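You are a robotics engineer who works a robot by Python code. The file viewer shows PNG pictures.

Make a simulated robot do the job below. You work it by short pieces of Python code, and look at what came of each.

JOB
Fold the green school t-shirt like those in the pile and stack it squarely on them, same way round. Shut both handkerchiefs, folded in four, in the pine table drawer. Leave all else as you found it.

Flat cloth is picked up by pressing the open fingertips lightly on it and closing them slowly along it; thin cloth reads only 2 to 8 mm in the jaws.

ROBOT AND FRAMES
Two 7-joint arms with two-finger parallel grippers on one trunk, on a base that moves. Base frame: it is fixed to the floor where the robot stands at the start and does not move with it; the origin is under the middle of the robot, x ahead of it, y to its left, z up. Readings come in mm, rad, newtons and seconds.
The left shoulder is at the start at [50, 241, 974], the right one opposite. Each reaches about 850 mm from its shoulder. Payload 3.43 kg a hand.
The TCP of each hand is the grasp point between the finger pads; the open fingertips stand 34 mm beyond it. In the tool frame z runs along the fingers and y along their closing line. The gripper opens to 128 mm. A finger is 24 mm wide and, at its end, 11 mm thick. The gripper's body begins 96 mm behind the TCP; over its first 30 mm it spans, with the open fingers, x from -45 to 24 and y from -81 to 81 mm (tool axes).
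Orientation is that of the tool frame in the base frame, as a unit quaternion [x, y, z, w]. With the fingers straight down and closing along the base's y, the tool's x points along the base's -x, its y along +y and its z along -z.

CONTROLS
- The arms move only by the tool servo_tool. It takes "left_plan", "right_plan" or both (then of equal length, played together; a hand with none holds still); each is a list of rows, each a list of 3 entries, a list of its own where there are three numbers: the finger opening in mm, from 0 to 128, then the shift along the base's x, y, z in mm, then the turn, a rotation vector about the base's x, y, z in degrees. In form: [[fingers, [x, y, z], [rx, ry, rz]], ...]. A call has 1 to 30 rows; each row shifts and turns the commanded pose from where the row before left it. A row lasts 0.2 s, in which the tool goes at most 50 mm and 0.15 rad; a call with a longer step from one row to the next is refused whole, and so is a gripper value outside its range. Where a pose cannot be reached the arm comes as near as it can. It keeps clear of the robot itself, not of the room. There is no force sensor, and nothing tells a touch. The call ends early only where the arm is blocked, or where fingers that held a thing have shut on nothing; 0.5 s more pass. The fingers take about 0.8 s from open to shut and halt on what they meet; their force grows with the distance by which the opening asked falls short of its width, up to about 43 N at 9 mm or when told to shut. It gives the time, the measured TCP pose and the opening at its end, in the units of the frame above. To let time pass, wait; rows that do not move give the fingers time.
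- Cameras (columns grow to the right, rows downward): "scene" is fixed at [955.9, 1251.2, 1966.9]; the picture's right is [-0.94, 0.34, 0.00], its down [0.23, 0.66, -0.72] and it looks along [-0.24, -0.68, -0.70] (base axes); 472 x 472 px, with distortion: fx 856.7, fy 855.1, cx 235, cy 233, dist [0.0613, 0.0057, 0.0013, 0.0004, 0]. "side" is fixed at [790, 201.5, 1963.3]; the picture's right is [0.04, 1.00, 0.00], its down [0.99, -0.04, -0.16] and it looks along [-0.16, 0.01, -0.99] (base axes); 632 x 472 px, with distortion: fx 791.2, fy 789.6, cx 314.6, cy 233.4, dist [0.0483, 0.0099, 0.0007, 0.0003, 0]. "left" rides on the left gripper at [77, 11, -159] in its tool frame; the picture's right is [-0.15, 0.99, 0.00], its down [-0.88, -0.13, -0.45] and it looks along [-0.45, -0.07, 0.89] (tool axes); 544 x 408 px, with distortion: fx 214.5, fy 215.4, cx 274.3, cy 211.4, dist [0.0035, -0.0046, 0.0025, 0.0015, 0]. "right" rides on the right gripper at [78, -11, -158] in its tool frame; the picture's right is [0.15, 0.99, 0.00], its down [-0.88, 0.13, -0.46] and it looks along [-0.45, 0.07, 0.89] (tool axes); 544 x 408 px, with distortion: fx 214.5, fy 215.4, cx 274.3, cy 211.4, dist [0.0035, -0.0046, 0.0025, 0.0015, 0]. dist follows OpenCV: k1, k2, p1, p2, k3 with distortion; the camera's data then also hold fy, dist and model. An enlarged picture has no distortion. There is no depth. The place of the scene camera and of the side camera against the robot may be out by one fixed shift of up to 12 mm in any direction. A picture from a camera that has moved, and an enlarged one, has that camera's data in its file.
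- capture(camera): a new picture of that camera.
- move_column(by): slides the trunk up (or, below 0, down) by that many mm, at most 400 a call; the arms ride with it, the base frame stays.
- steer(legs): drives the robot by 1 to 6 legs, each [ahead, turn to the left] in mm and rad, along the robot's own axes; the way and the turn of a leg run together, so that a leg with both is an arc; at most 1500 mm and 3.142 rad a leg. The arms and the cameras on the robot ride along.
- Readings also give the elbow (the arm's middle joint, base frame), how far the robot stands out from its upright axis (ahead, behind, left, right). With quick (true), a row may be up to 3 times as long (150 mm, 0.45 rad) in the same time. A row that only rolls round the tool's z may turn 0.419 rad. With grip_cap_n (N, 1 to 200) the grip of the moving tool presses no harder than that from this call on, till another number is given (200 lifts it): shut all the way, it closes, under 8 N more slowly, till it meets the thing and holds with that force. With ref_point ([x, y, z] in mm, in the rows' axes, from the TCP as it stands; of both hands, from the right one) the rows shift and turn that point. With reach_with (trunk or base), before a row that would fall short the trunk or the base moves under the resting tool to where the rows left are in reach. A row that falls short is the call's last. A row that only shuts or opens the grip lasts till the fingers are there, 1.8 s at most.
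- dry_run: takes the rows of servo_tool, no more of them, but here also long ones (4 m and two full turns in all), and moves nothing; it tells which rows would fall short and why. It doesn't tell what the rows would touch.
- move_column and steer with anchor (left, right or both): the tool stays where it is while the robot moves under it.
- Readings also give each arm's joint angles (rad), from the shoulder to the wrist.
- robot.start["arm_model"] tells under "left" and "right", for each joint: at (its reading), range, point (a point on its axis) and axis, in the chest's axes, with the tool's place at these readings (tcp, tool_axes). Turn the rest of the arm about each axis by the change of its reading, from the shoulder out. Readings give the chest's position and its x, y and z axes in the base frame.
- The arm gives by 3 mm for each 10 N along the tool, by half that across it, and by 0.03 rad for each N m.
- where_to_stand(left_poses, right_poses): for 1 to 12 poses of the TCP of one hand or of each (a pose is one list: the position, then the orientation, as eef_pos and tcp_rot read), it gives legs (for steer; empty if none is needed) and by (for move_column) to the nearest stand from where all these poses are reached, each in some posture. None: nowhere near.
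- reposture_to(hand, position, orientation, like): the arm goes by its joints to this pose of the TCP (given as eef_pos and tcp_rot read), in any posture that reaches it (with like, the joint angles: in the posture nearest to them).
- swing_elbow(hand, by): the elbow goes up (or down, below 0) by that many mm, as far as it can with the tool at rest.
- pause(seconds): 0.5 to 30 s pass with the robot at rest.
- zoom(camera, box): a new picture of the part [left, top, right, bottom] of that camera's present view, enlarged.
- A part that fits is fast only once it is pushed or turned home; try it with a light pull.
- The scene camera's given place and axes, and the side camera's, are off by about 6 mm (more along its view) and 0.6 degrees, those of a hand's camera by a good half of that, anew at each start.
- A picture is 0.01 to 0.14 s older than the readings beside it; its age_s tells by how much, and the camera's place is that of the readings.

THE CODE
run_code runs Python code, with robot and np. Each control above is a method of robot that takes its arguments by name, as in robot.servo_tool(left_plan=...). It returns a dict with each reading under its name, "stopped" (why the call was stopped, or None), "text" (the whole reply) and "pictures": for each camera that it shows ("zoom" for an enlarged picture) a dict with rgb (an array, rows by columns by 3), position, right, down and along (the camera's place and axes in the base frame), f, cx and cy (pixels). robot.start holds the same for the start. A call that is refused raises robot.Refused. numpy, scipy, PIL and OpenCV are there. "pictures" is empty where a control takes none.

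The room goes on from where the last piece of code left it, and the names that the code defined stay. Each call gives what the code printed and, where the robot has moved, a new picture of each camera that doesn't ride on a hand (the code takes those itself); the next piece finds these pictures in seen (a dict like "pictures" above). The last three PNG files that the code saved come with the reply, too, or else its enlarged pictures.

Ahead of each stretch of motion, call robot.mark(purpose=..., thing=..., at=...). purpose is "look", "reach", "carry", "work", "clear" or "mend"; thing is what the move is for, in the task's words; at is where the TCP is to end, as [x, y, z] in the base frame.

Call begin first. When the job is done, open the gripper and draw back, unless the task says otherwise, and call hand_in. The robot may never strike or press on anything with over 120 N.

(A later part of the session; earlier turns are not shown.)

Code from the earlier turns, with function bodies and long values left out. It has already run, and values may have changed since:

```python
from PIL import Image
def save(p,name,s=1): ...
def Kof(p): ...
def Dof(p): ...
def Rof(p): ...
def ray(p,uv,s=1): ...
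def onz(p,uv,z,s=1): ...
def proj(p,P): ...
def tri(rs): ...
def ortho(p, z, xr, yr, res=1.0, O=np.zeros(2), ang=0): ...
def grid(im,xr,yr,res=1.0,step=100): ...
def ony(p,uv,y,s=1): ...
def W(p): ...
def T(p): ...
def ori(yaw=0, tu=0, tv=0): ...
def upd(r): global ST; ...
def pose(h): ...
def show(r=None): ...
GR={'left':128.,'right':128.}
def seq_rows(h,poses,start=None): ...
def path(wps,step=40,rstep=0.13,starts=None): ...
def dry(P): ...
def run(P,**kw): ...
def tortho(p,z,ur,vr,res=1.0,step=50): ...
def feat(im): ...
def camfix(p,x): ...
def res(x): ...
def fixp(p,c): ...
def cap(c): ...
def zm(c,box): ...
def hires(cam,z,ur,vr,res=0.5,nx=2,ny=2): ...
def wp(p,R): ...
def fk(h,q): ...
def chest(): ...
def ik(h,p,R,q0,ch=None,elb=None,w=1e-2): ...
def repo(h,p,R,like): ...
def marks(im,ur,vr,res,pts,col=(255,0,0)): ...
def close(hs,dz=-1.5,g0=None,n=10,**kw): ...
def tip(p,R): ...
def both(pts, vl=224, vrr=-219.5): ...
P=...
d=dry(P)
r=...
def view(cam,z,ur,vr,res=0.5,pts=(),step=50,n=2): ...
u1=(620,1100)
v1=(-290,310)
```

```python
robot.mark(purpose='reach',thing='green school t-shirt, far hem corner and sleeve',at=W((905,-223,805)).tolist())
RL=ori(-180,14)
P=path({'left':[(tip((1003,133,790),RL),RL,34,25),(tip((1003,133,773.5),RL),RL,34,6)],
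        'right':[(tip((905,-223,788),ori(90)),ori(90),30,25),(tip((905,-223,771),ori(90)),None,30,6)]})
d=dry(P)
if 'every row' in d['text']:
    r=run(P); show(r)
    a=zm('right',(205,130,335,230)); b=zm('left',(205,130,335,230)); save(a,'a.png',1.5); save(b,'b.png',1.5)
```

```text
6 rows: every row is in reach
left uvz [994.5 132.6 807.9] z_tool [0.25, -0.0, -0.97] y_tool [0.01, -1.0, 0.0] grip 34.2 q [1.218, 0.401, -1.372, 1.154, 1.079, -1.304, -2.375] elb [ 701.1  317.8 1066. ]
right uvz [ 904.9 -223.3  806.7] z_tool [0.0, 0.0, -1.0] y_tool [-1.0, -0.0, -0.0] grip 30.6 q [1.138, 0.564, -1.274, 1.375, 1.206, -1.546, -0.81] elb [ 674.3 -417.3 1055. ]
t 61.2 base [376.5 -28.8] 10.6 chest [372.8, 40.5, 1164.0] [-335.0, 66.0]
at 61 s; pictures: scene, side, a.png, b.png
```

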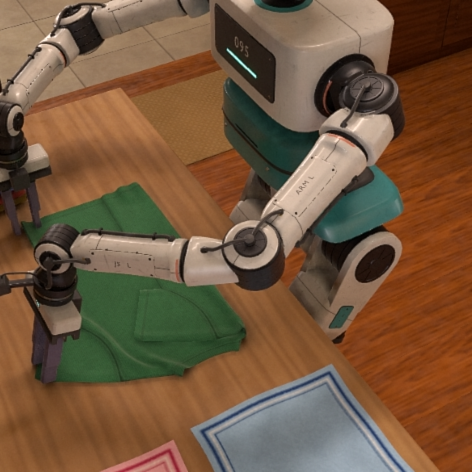

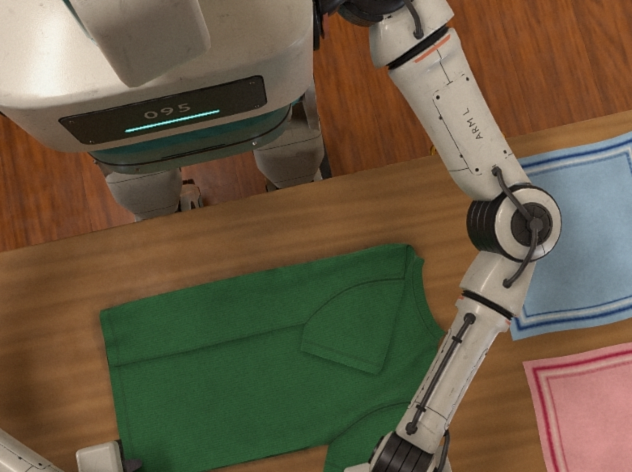

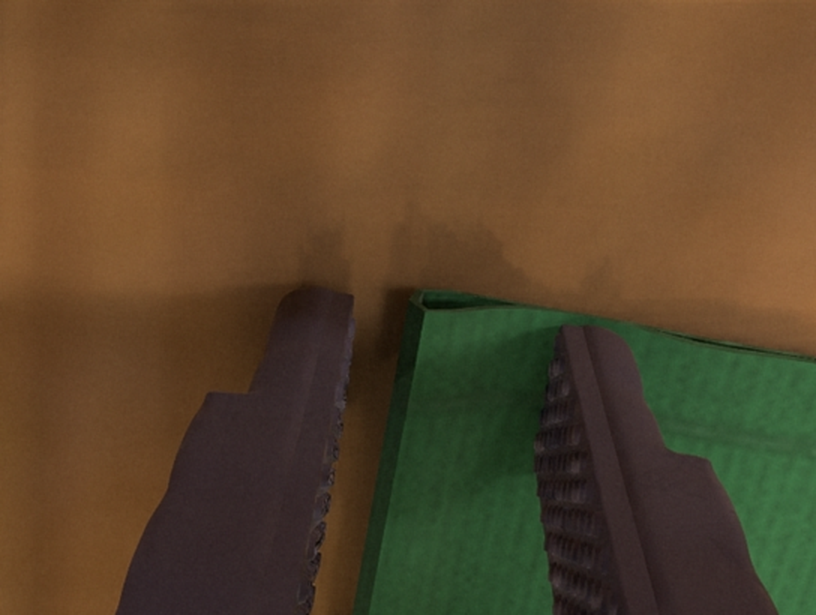

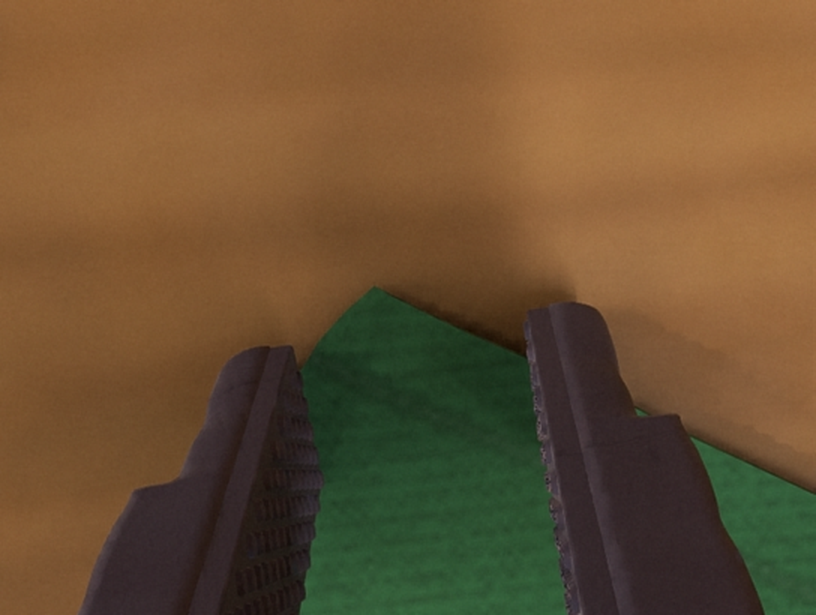

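```python
def close2(sh,n=8,dz=0,**kw):
    pl={}
    for h,d in sh.items():
        g=GR[h]; d=W(d)/n
        pl[h+'_plan']=[[float(g*(1-(k+1)/n)),[d[0],d[1],d[2]+(dz if k==0 else 0)],[0,0,0]] for k in range(n)]+[[0,[0,0,0],[0,0,0]]]*2; GR[h]=0.
    return upd(robot.servo_tool(**pl,**kw))
robot.mark(purpose='work',thing='green school t-shirt, pinch the second side',at=W((893,-223,805)).tolist())
r=close2({'left':(0,0,0),'right':(-11,0,0)},dz=-0.5); show(r)
a=zm('right',(205,130,335,230)); b=zm('left',(205,130,335,230)); save(a,'a.png',1.5); save(b,'b.png',1.5)
```

```text
left uvz [994.6 132.  807.9] z_tool [0.25, -0.0, -0.97] y_tool [0.0, -1.0, 0.0] grip 3.8 q [1.22, 0.398, -1.372, 1.145, 1.084, -1.306, -2.384] elb [ 700.9  316.8 1067. ]
right uvz [ 894.9 -222.1  806.8] z_tool [0.01, 0.0, -1.0] y_tool [-1.0, 0.0, -0.01] grip 2.6 q [1.126, 0.586, -1.274, 1.433, 1.197, -1.552, -0.773] elb [ 670.1 -423.6 1053. ]
t 63.2 base [376.6 -28.8] 10.6 chest [372.7, 40.5, 1163.9] [-335.0, 66.0]
at 63 s; pictures: scene, side, a.png, b.png
```

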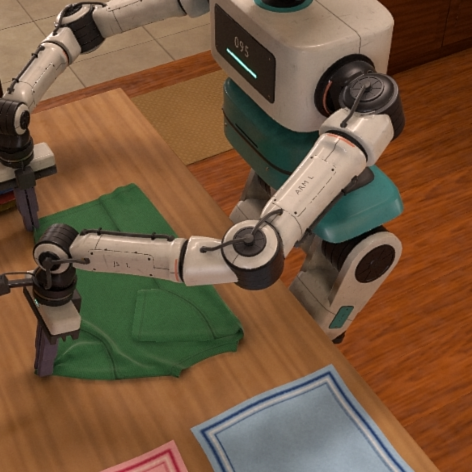

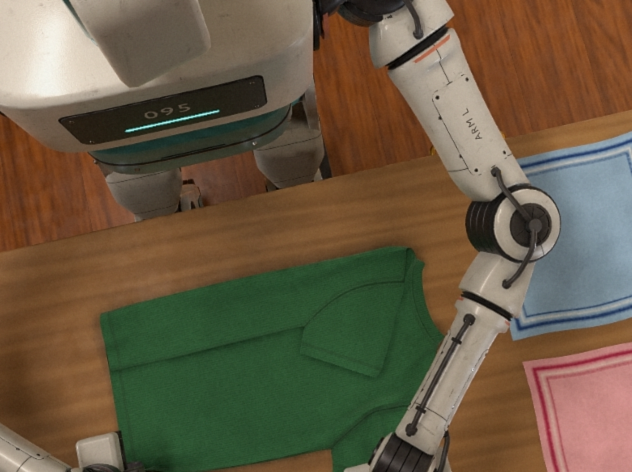

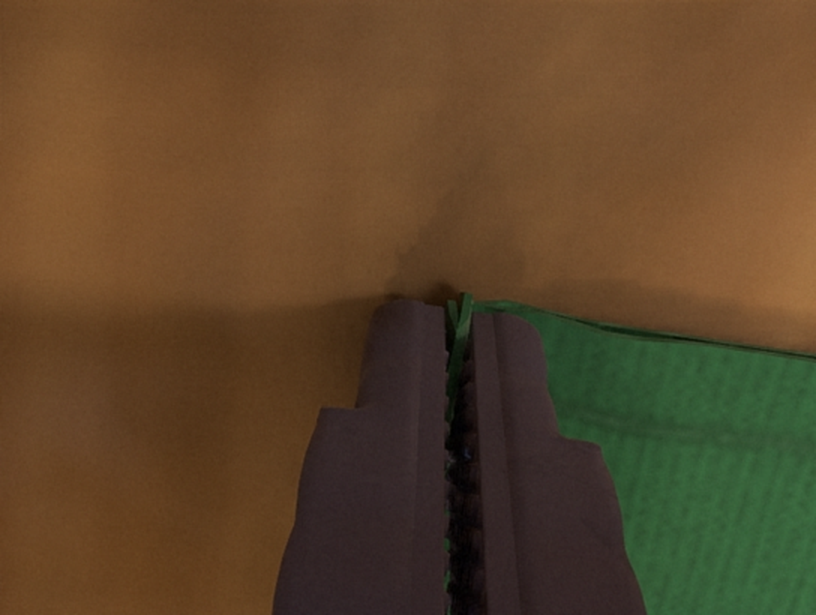

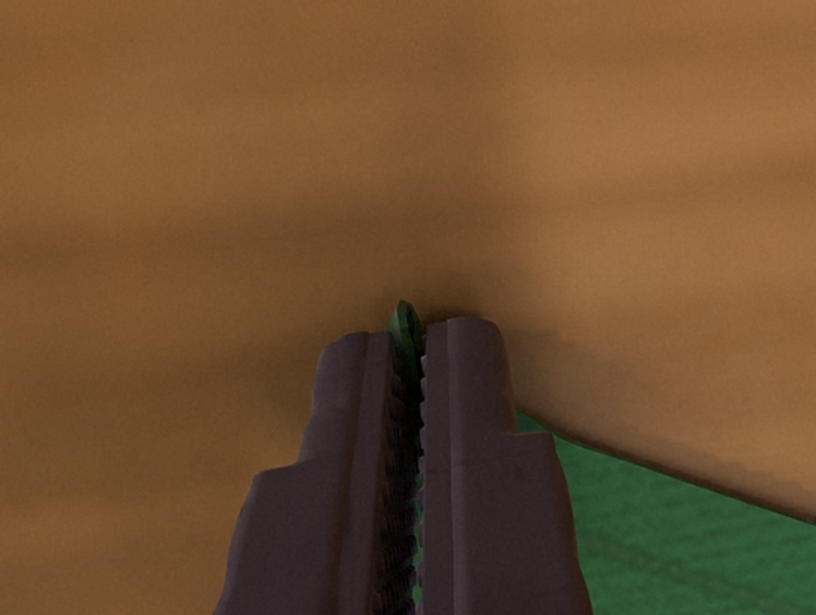

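```python
Lw=[];Rw=[]
for th in np.radians([8,20,35,50,65,80,95,110,125,140,155,168,180]):
    f=th/np.pi
    Rl=ori(-180,14+6*f); Rr_=ori(90,42*f)
    Lw.append((tip((863+140*np.cos(th),133,775+21*f+124*np.sin(th)),Rl),Rl,0,45))
    Rw.append((tip((857+38*np.cos(th),-223,773+23*f+33*np.sin(th)),Rr_),Rr_,0,45))
P=path({'left':Lw,'right':Rw}); d=dry(P)
robot.mark(purpose='work',thing='green school t-shirt, fold the second side in',at=W(Rw[-1][0]).tolist())
if 'every row' in d['text']:
    r=run(P); show(r)
    save(zm('scene',(0,150,260,410)),'a.png',2); save(zm('right',(140,120,340,270)),'b.png',2); save(zm('side',(80,220,480,472)),'c.png',2)
```

```text
13 rows: every row is in reach
left uvz [710.8 133.8 825.9] z_tool [0.33, 0.0, -0.94] y_tool [0.0, -1.0, -0.0] grip 3.8 q [1.028, 0.845, -1.536, 2.428, 0.712, -1.597, -1.58] elb [ 613.4  433.3 1051. ]
right uvz [ 794.6 -223.   818.5] z_tool [0.66, 0.0, -0.75] y_tool [-0.75, 0.0, -0.66] grip 2.4 q [0.806, 0.969, -1.466, 2.337, 0.168, -1.379, -0.089] elb [ 564.5 -512.2 1032. ]
t 66.3 base [376.6 -28.8] 10.6 chest [373.3, 40.5, 1163.8] [-335.0, 66.0]
at 66 s; pictures: scene, side, a.png, b.png, c.png
```

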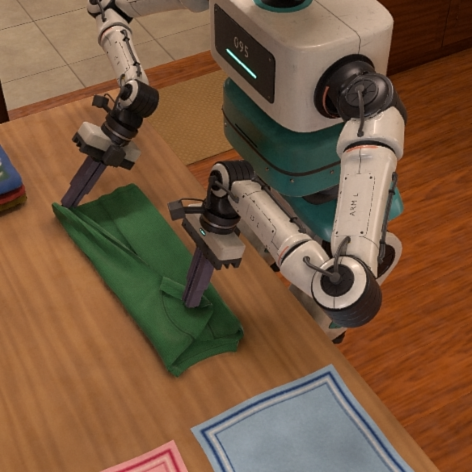

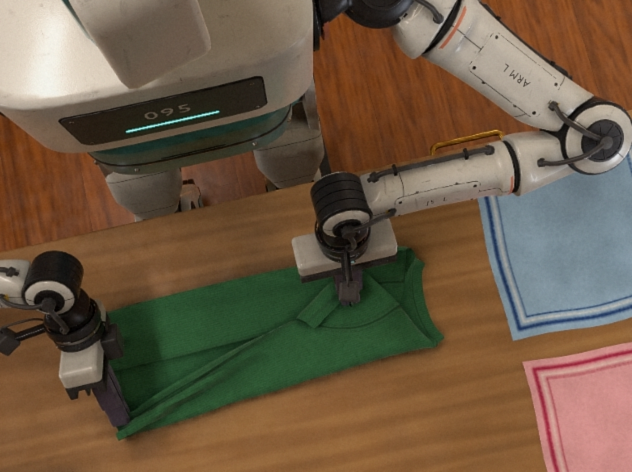

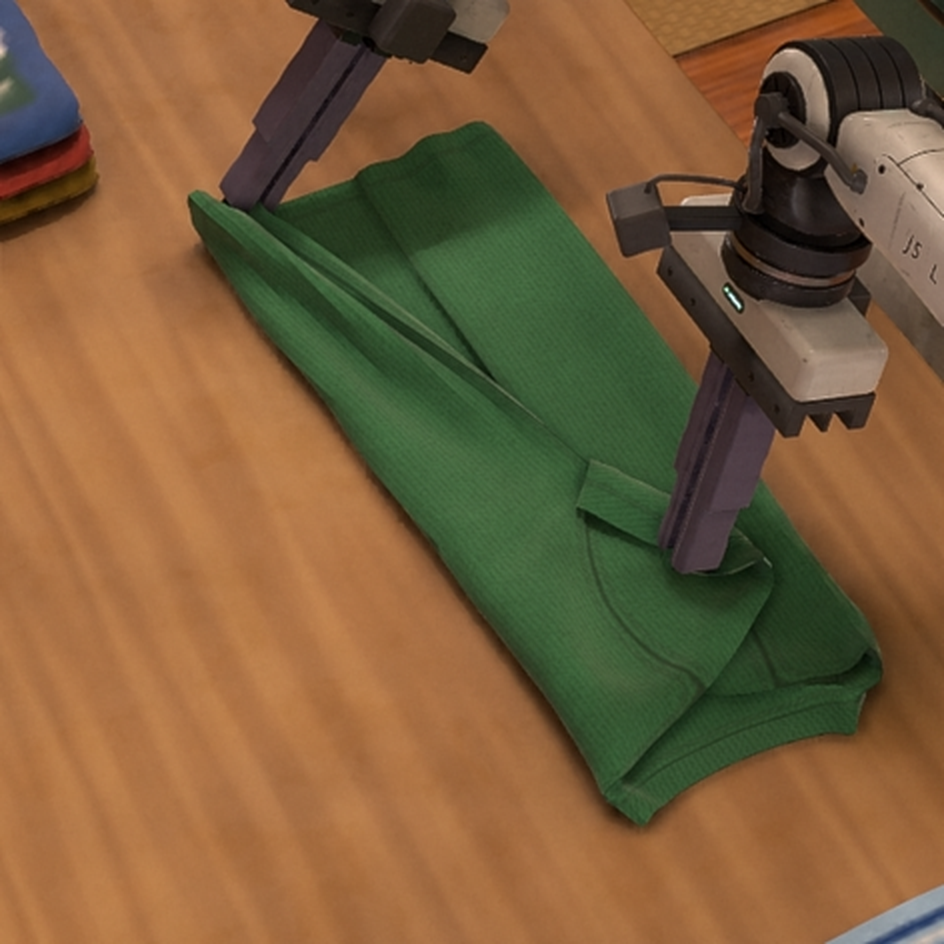

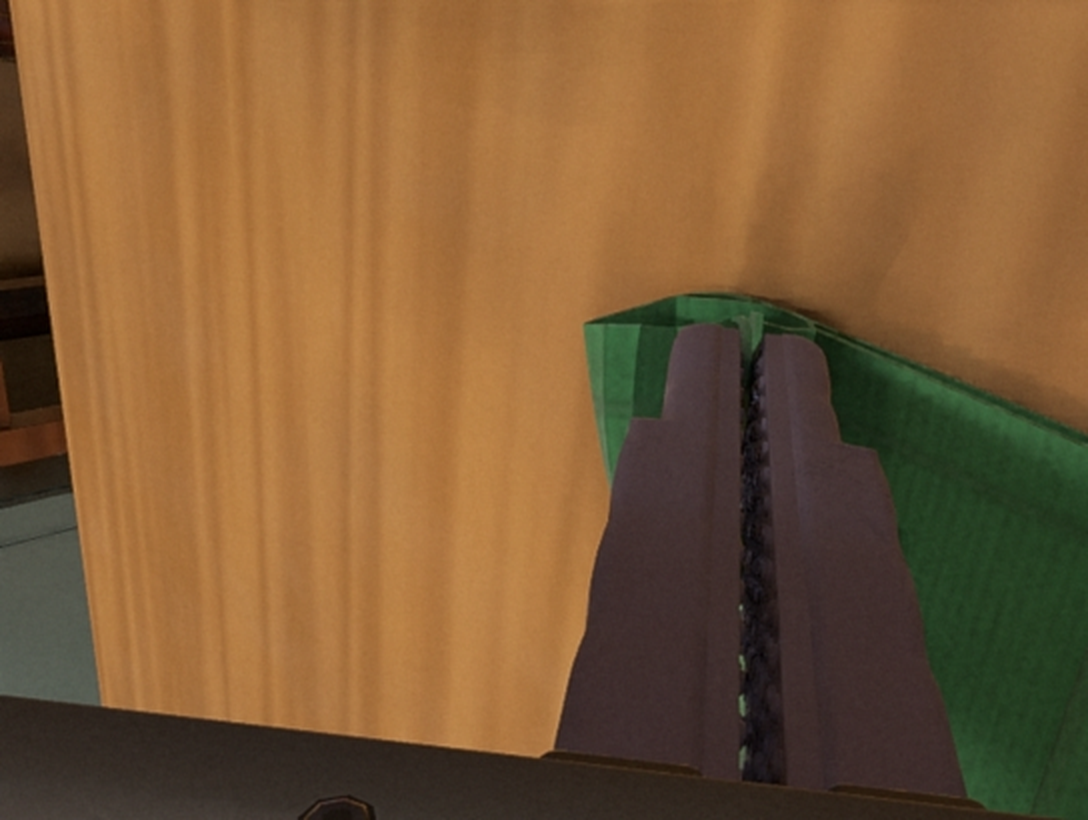

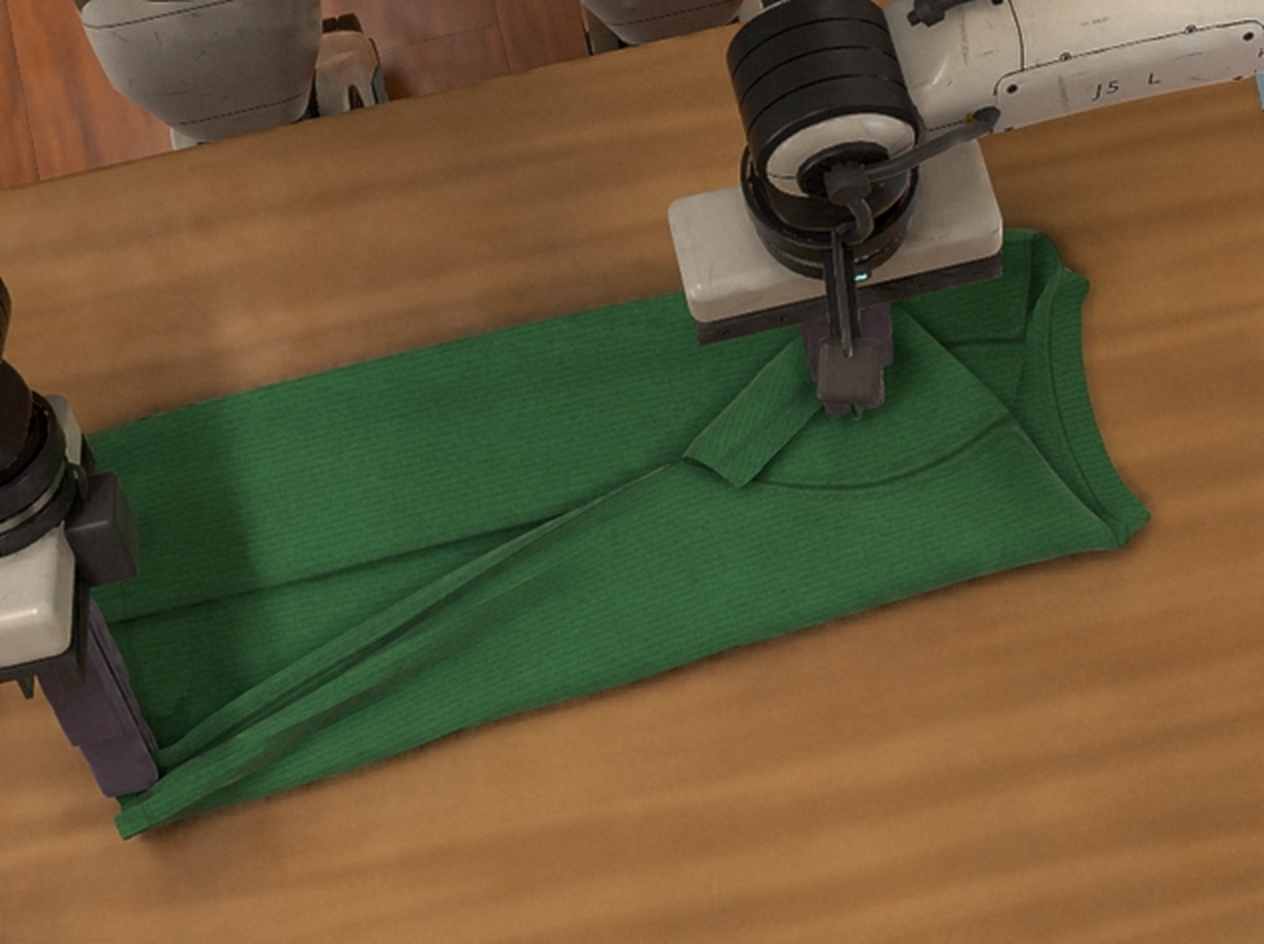

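```python
u1=(620,920);v1=(-290,310)
Image.fromarray(np.vstack([view('side',782,u1,v1),view('scene',782,u1,v1)])).save('a.png')
save(zm('scene',(140,260,250,380)),'b.png',2); save(zm('left',(170,60,380,260)),'c.png',2)
```

```text
at 66 s; pictures: a.png, b.png, c.png
```

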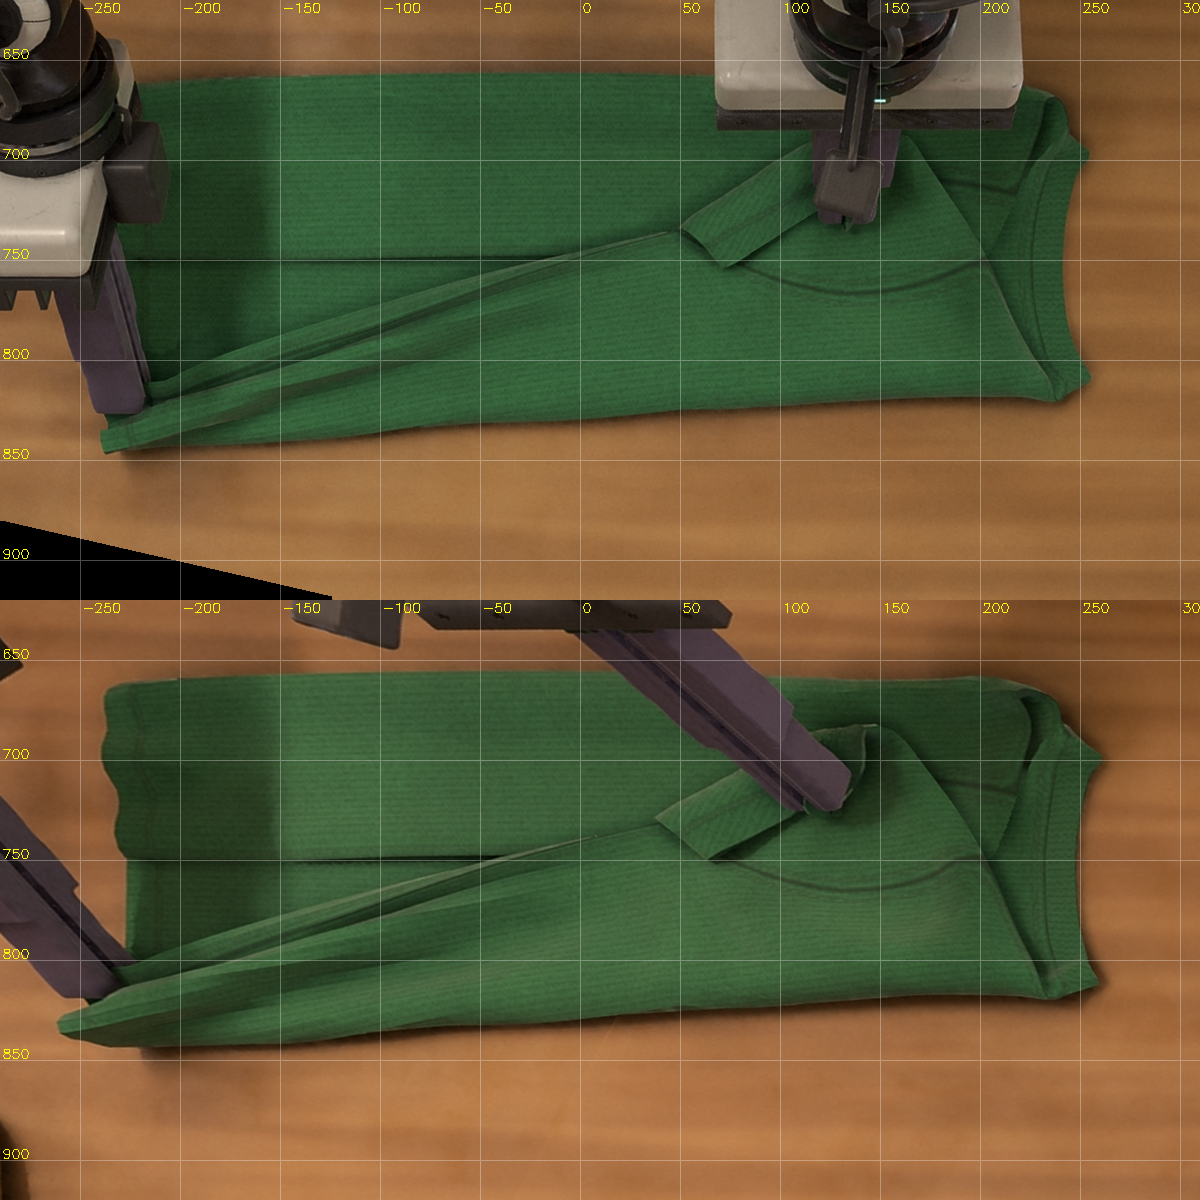

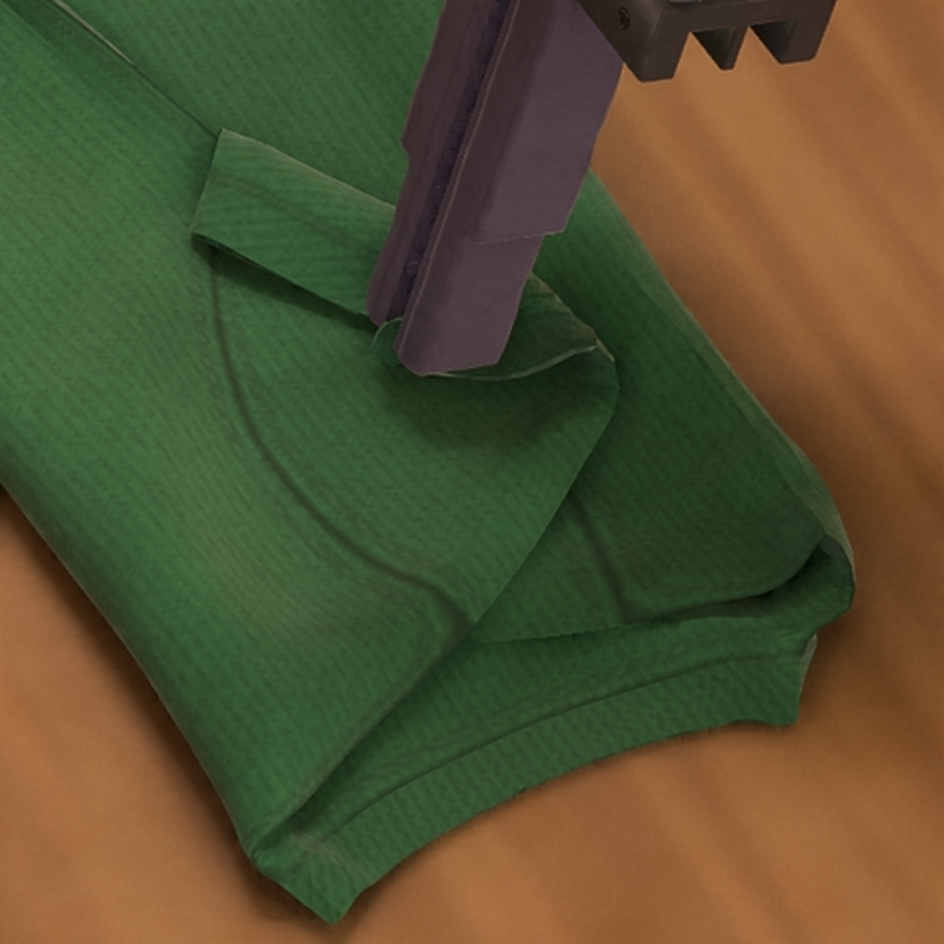

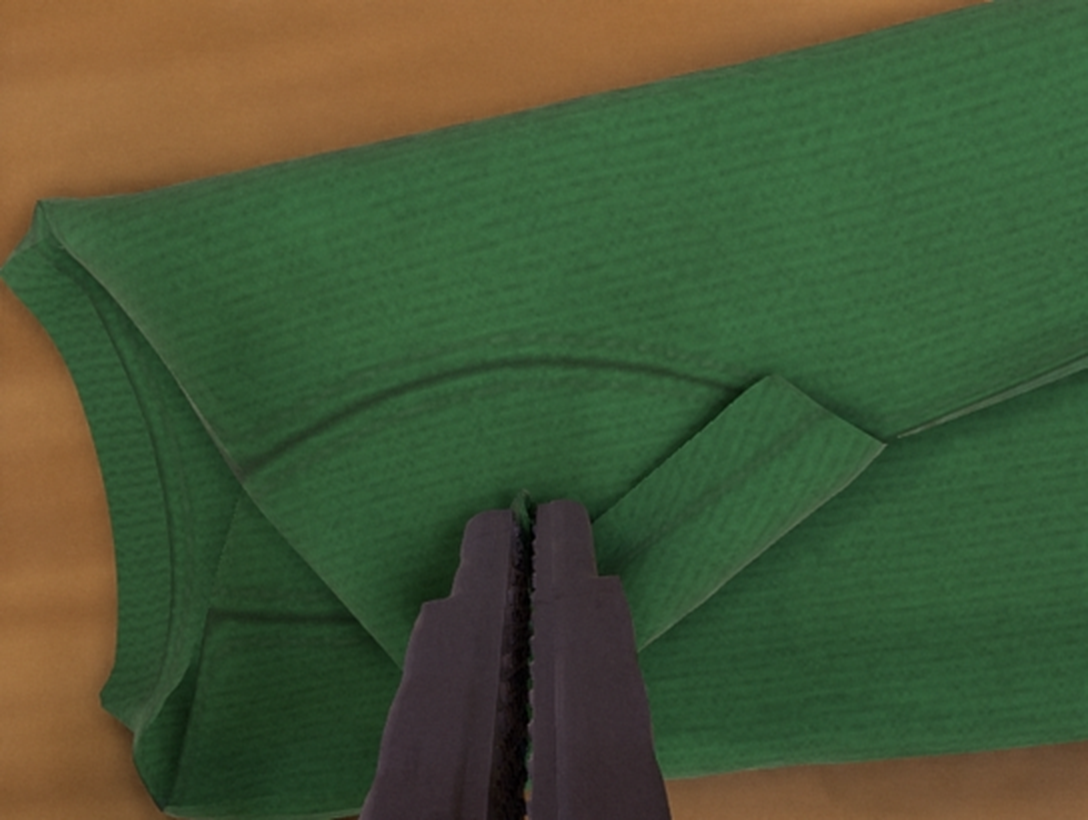

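```python
Ls=[(745,840,20),(790,880,19),(845,895,17),(895,882,15),(860,890,17),(825,876,20),(797,845,24),(783,818,27),(778,799,30)]
Rs=[(822,800,40),(832,808,35),(845,811,30),(857,810,28),(848,811,30),(836,809,35),(824,803,40),(816,798,44),(810,794,46)]
Lw=[(tip((u,133,z),ori(-180,l)),ori(-180,l),0,30) for u,z,l in Ls]
Rw=[(tip((u,-223,z),ori(90,l)),ori(90,l),0,30) for u,z,l in Rs]
P=path({'left':Lw,'right':Rw}); d=dry(P)
robot.mark(purpose='mend',thing='green school t-shirt, second side fold',at=W(Lw[-1][0]).tolist())
if 'every row' in d['text']:
    r=run(P); show(r)
    Image.fromarray(np.vstack([view('side',782,u1,v1),view('scene',782,u1,v1)])).save('a.png')
    save(zm('right',(140,120,340,270)),'b.png',2)
```

```text
18 rows: every row is in reach
left uvz [761.1 132.9 828.4] z_tool [0.51, -0.0, -0.86] y_tool [-0.0, -1.0, 0.0] grip 3.8 q [1.028, 0.841, -1.576, 2.37, 0.492, -1.531, -1.59] elb [ 614.2  432.1 1049. ]
right uvz [ 785.5 -223.5  818.3] z_tool [0.72, 0.0, -0.7] y_tool [-0.7, -0.0, -0.72] grip 2.4 q [0.766, 0.983, -1.52, 2.368, 0.009, -1.384, -0.03] elb [ 555.9 -514.7 1029. ]
t 70.4 base [376.5 -28.8] 10.6 chest [373.4, 40.6, 1163.9] [-335.0, 66.0]
at 71 s; pictures: scene, side, a.png, b.png
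```

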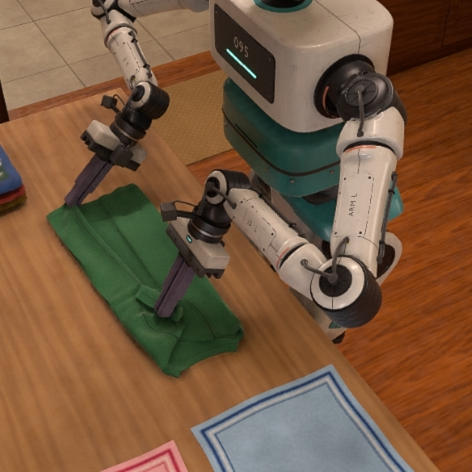

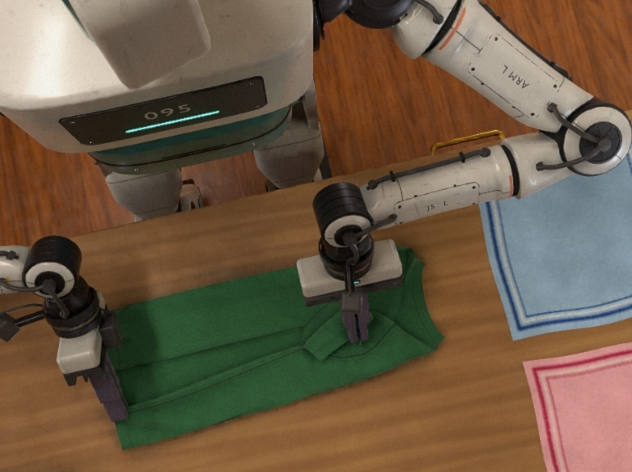

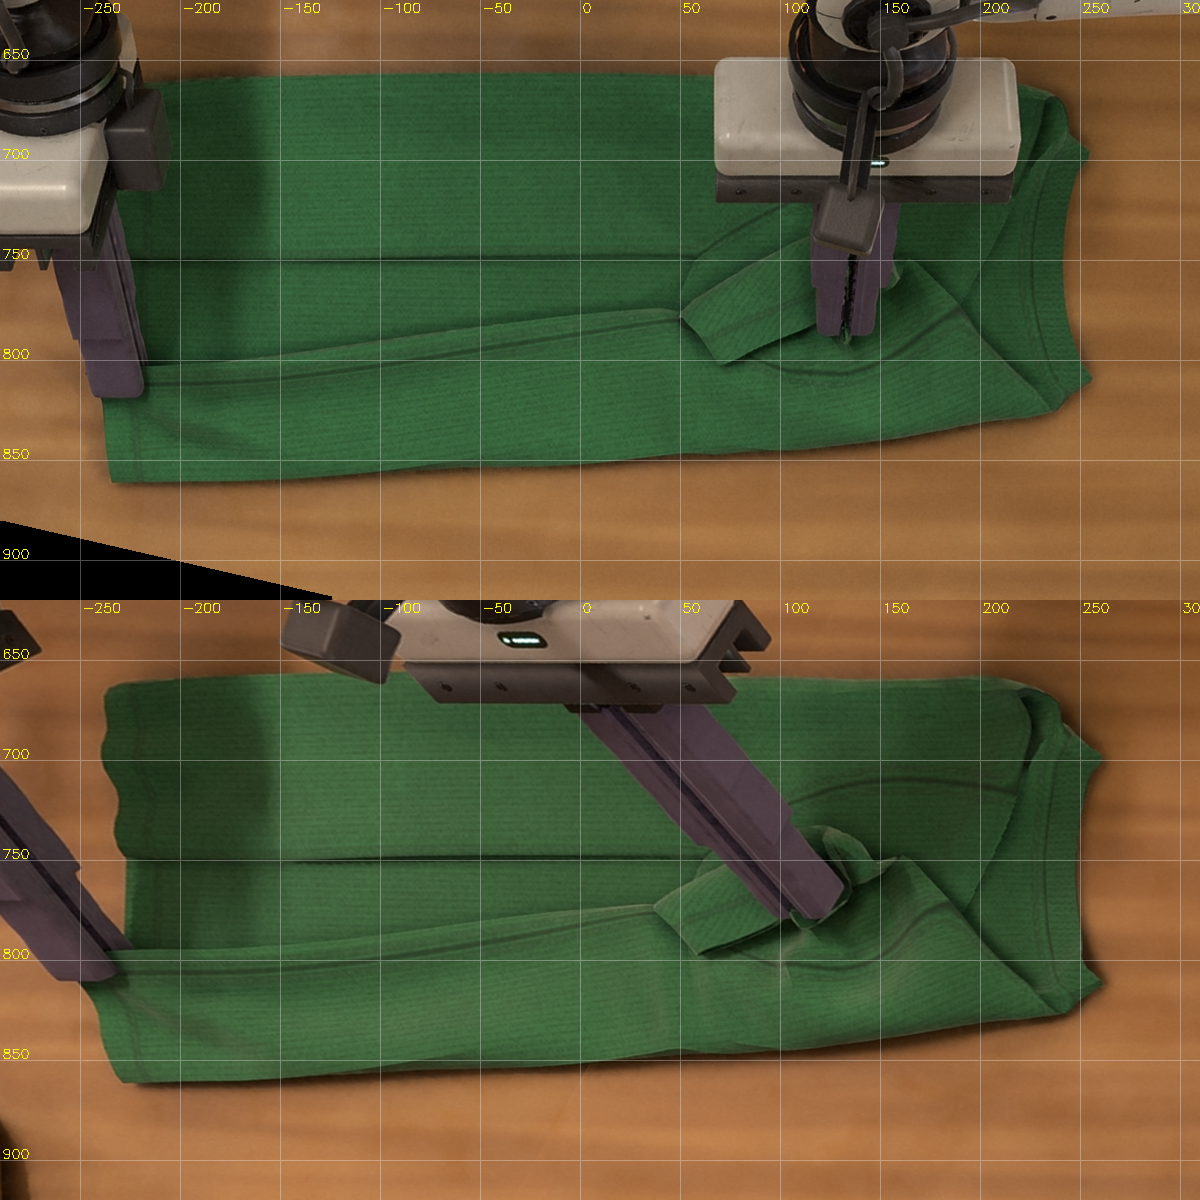

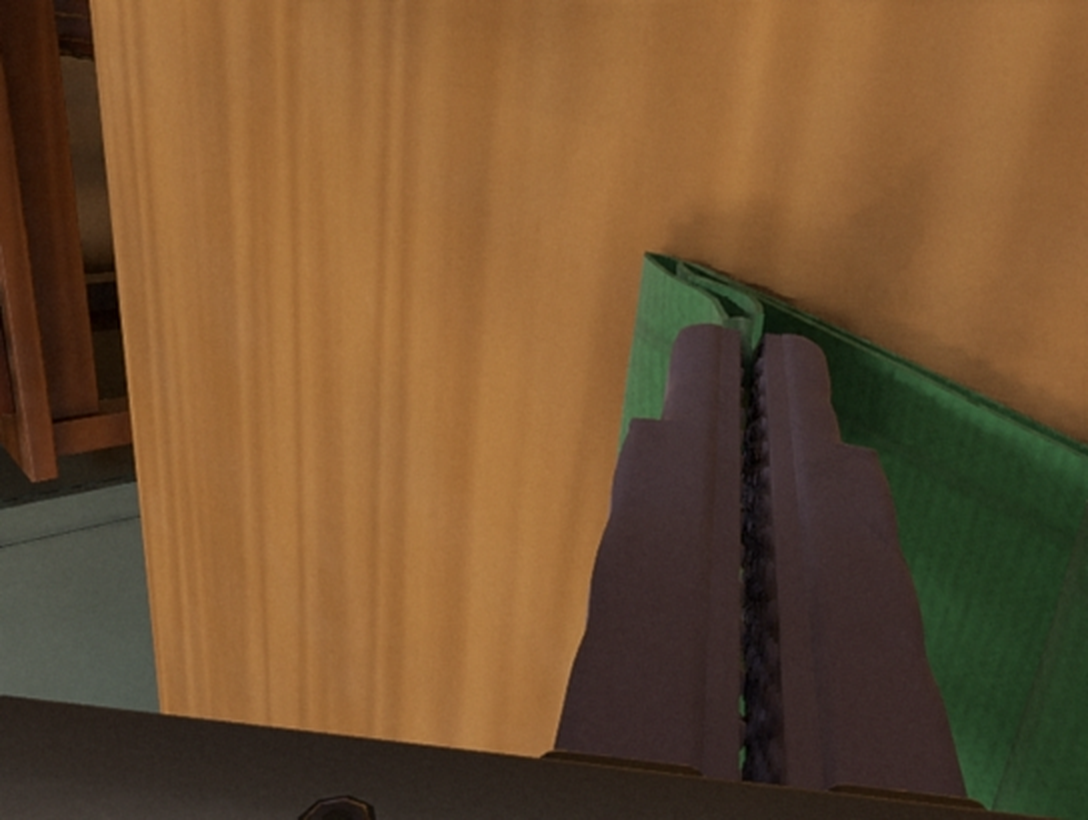

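```python
robot.mark(purpose='clear',thing='green school t-shirt',at=W((760,133,900)).tolist())
Lw=[(tip((770,136,802),ori(-180,30)),ori(-180,30),0,30),(tip((768,136,806),ori(-180,30)),None,20,2.5),(tip((766,136,812),ori(-180,29)),ori(-180,29),36,3),(tip((775,150,880),ori(-180,15)),ori(-180,15),40,30)]
Rw=[(tip((803,-223,793),ori(90,46)),ori(90,46),0,30),(tip((798,-223,796),ori(90,46)),None,14,3),(tip((788,-223,801),ori(90,46)),None,22,6),(tip((760,-215,870),ori(90,25)),ori(90,25),30,30)]
P=path({'left':Lw,'right':Rw}); d=dry(P)
if 'every row' in d['text']:
    r=run(P); show(r)
    Image.fromarray(np.vstack([view('side',782,u1,v1),view('scene',782,u1,v1)])).save('a.png')
    save(zm('scene',(0,150,260,410)),'b.png',2)
```

```text
9 rows: every row is in reach
left uvz [766.3 150.1 913.3] z_tool [0.25, -0.0, -0.97] y_tool [-0.0, -1.0, 0.0] grip 38.8 q [1.262, 0.869, -1.319, 2.285, 1.175, -1.656, -1.789] elb [ 630.5  438.3 1103. ]
right uvz [ 745.7 -214.8  900.5] z_tool [0.43, -0.0, -0.9] y_tool [-0.9, -0.0, -0.43] grip 30.6 q [1.025, 0.944, -1.236, 2.496, 0.841, -1.688, -0.164] elb [ 596.8 -507.9 1067. ]
t 73.2 base [376.6 -28.8] 10.6 chest [373.3, 40.6, 1163.9] [-335.0, 66.0]
at 73 s; pictures: scene, side, a.png, b.png
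```

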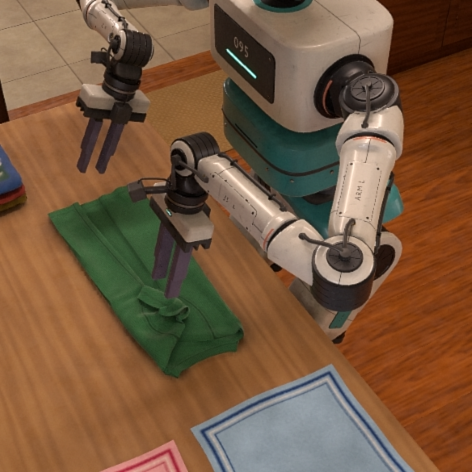

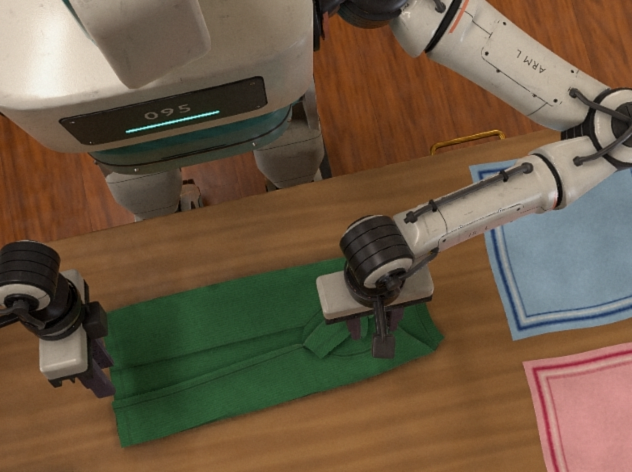

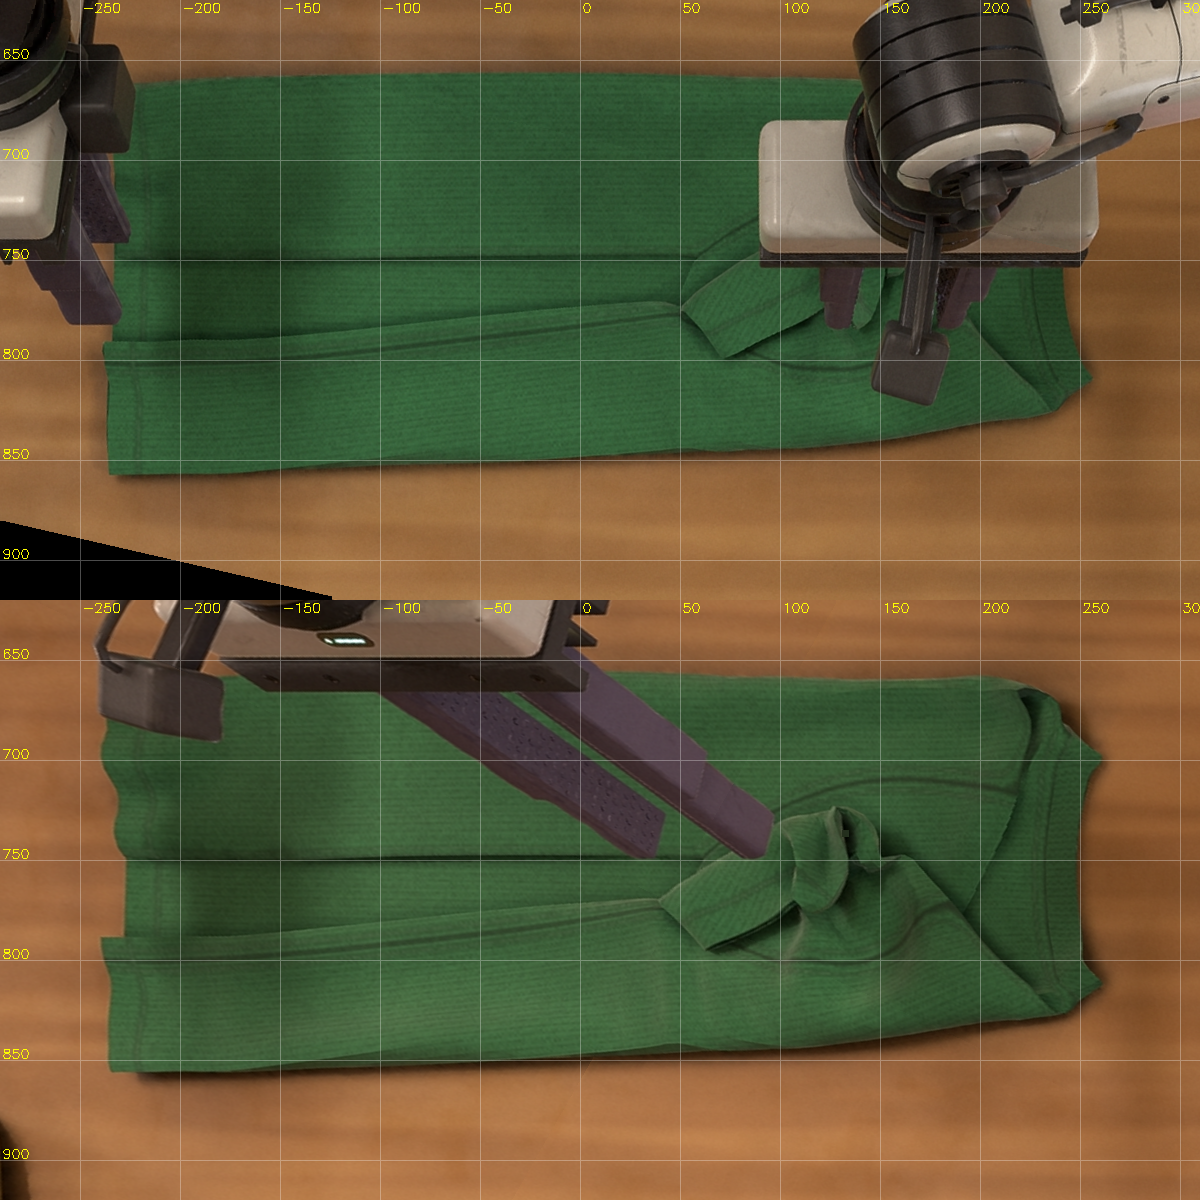

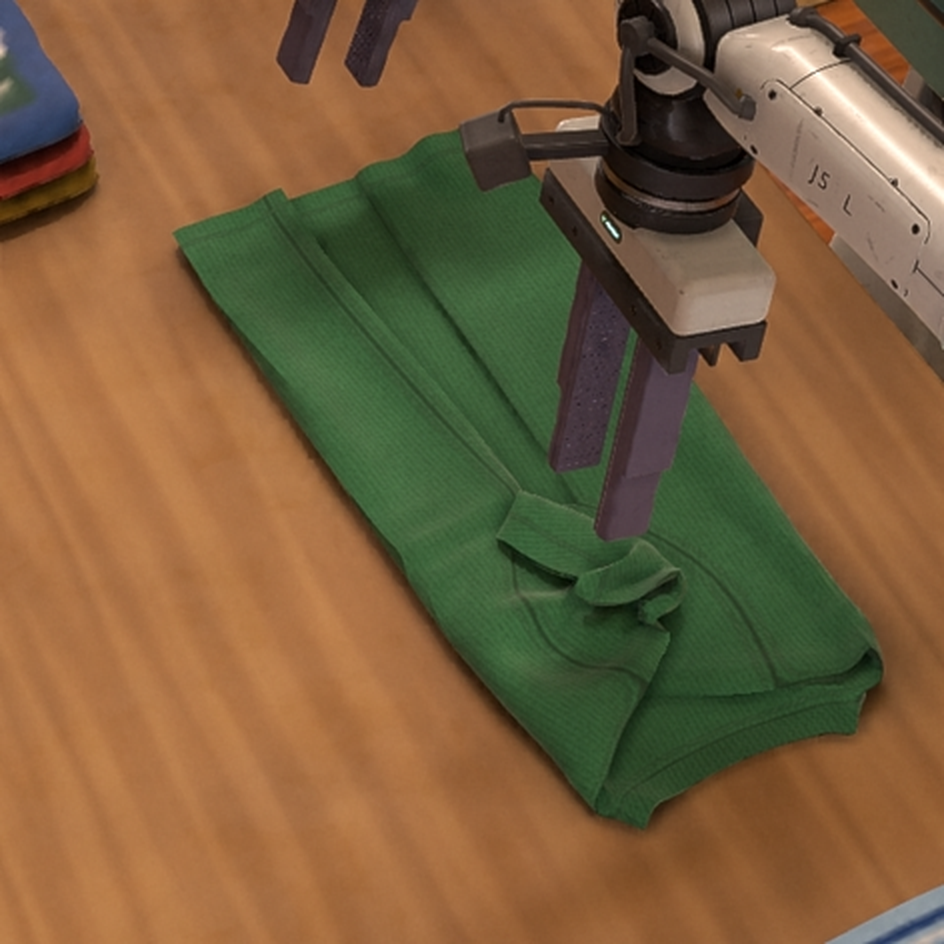

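```python
za=zm('scene',(125,270,205,350)); save(za,'a.png',2)
zb=zm('left',(190,130,380,270)); save(zb,'b.png',2)
zc=zm('side',(290,280,400,380)); save(zc,'c.png',2)
```

```text
at 73 s; pictures: a.png, b.png, c.png
```

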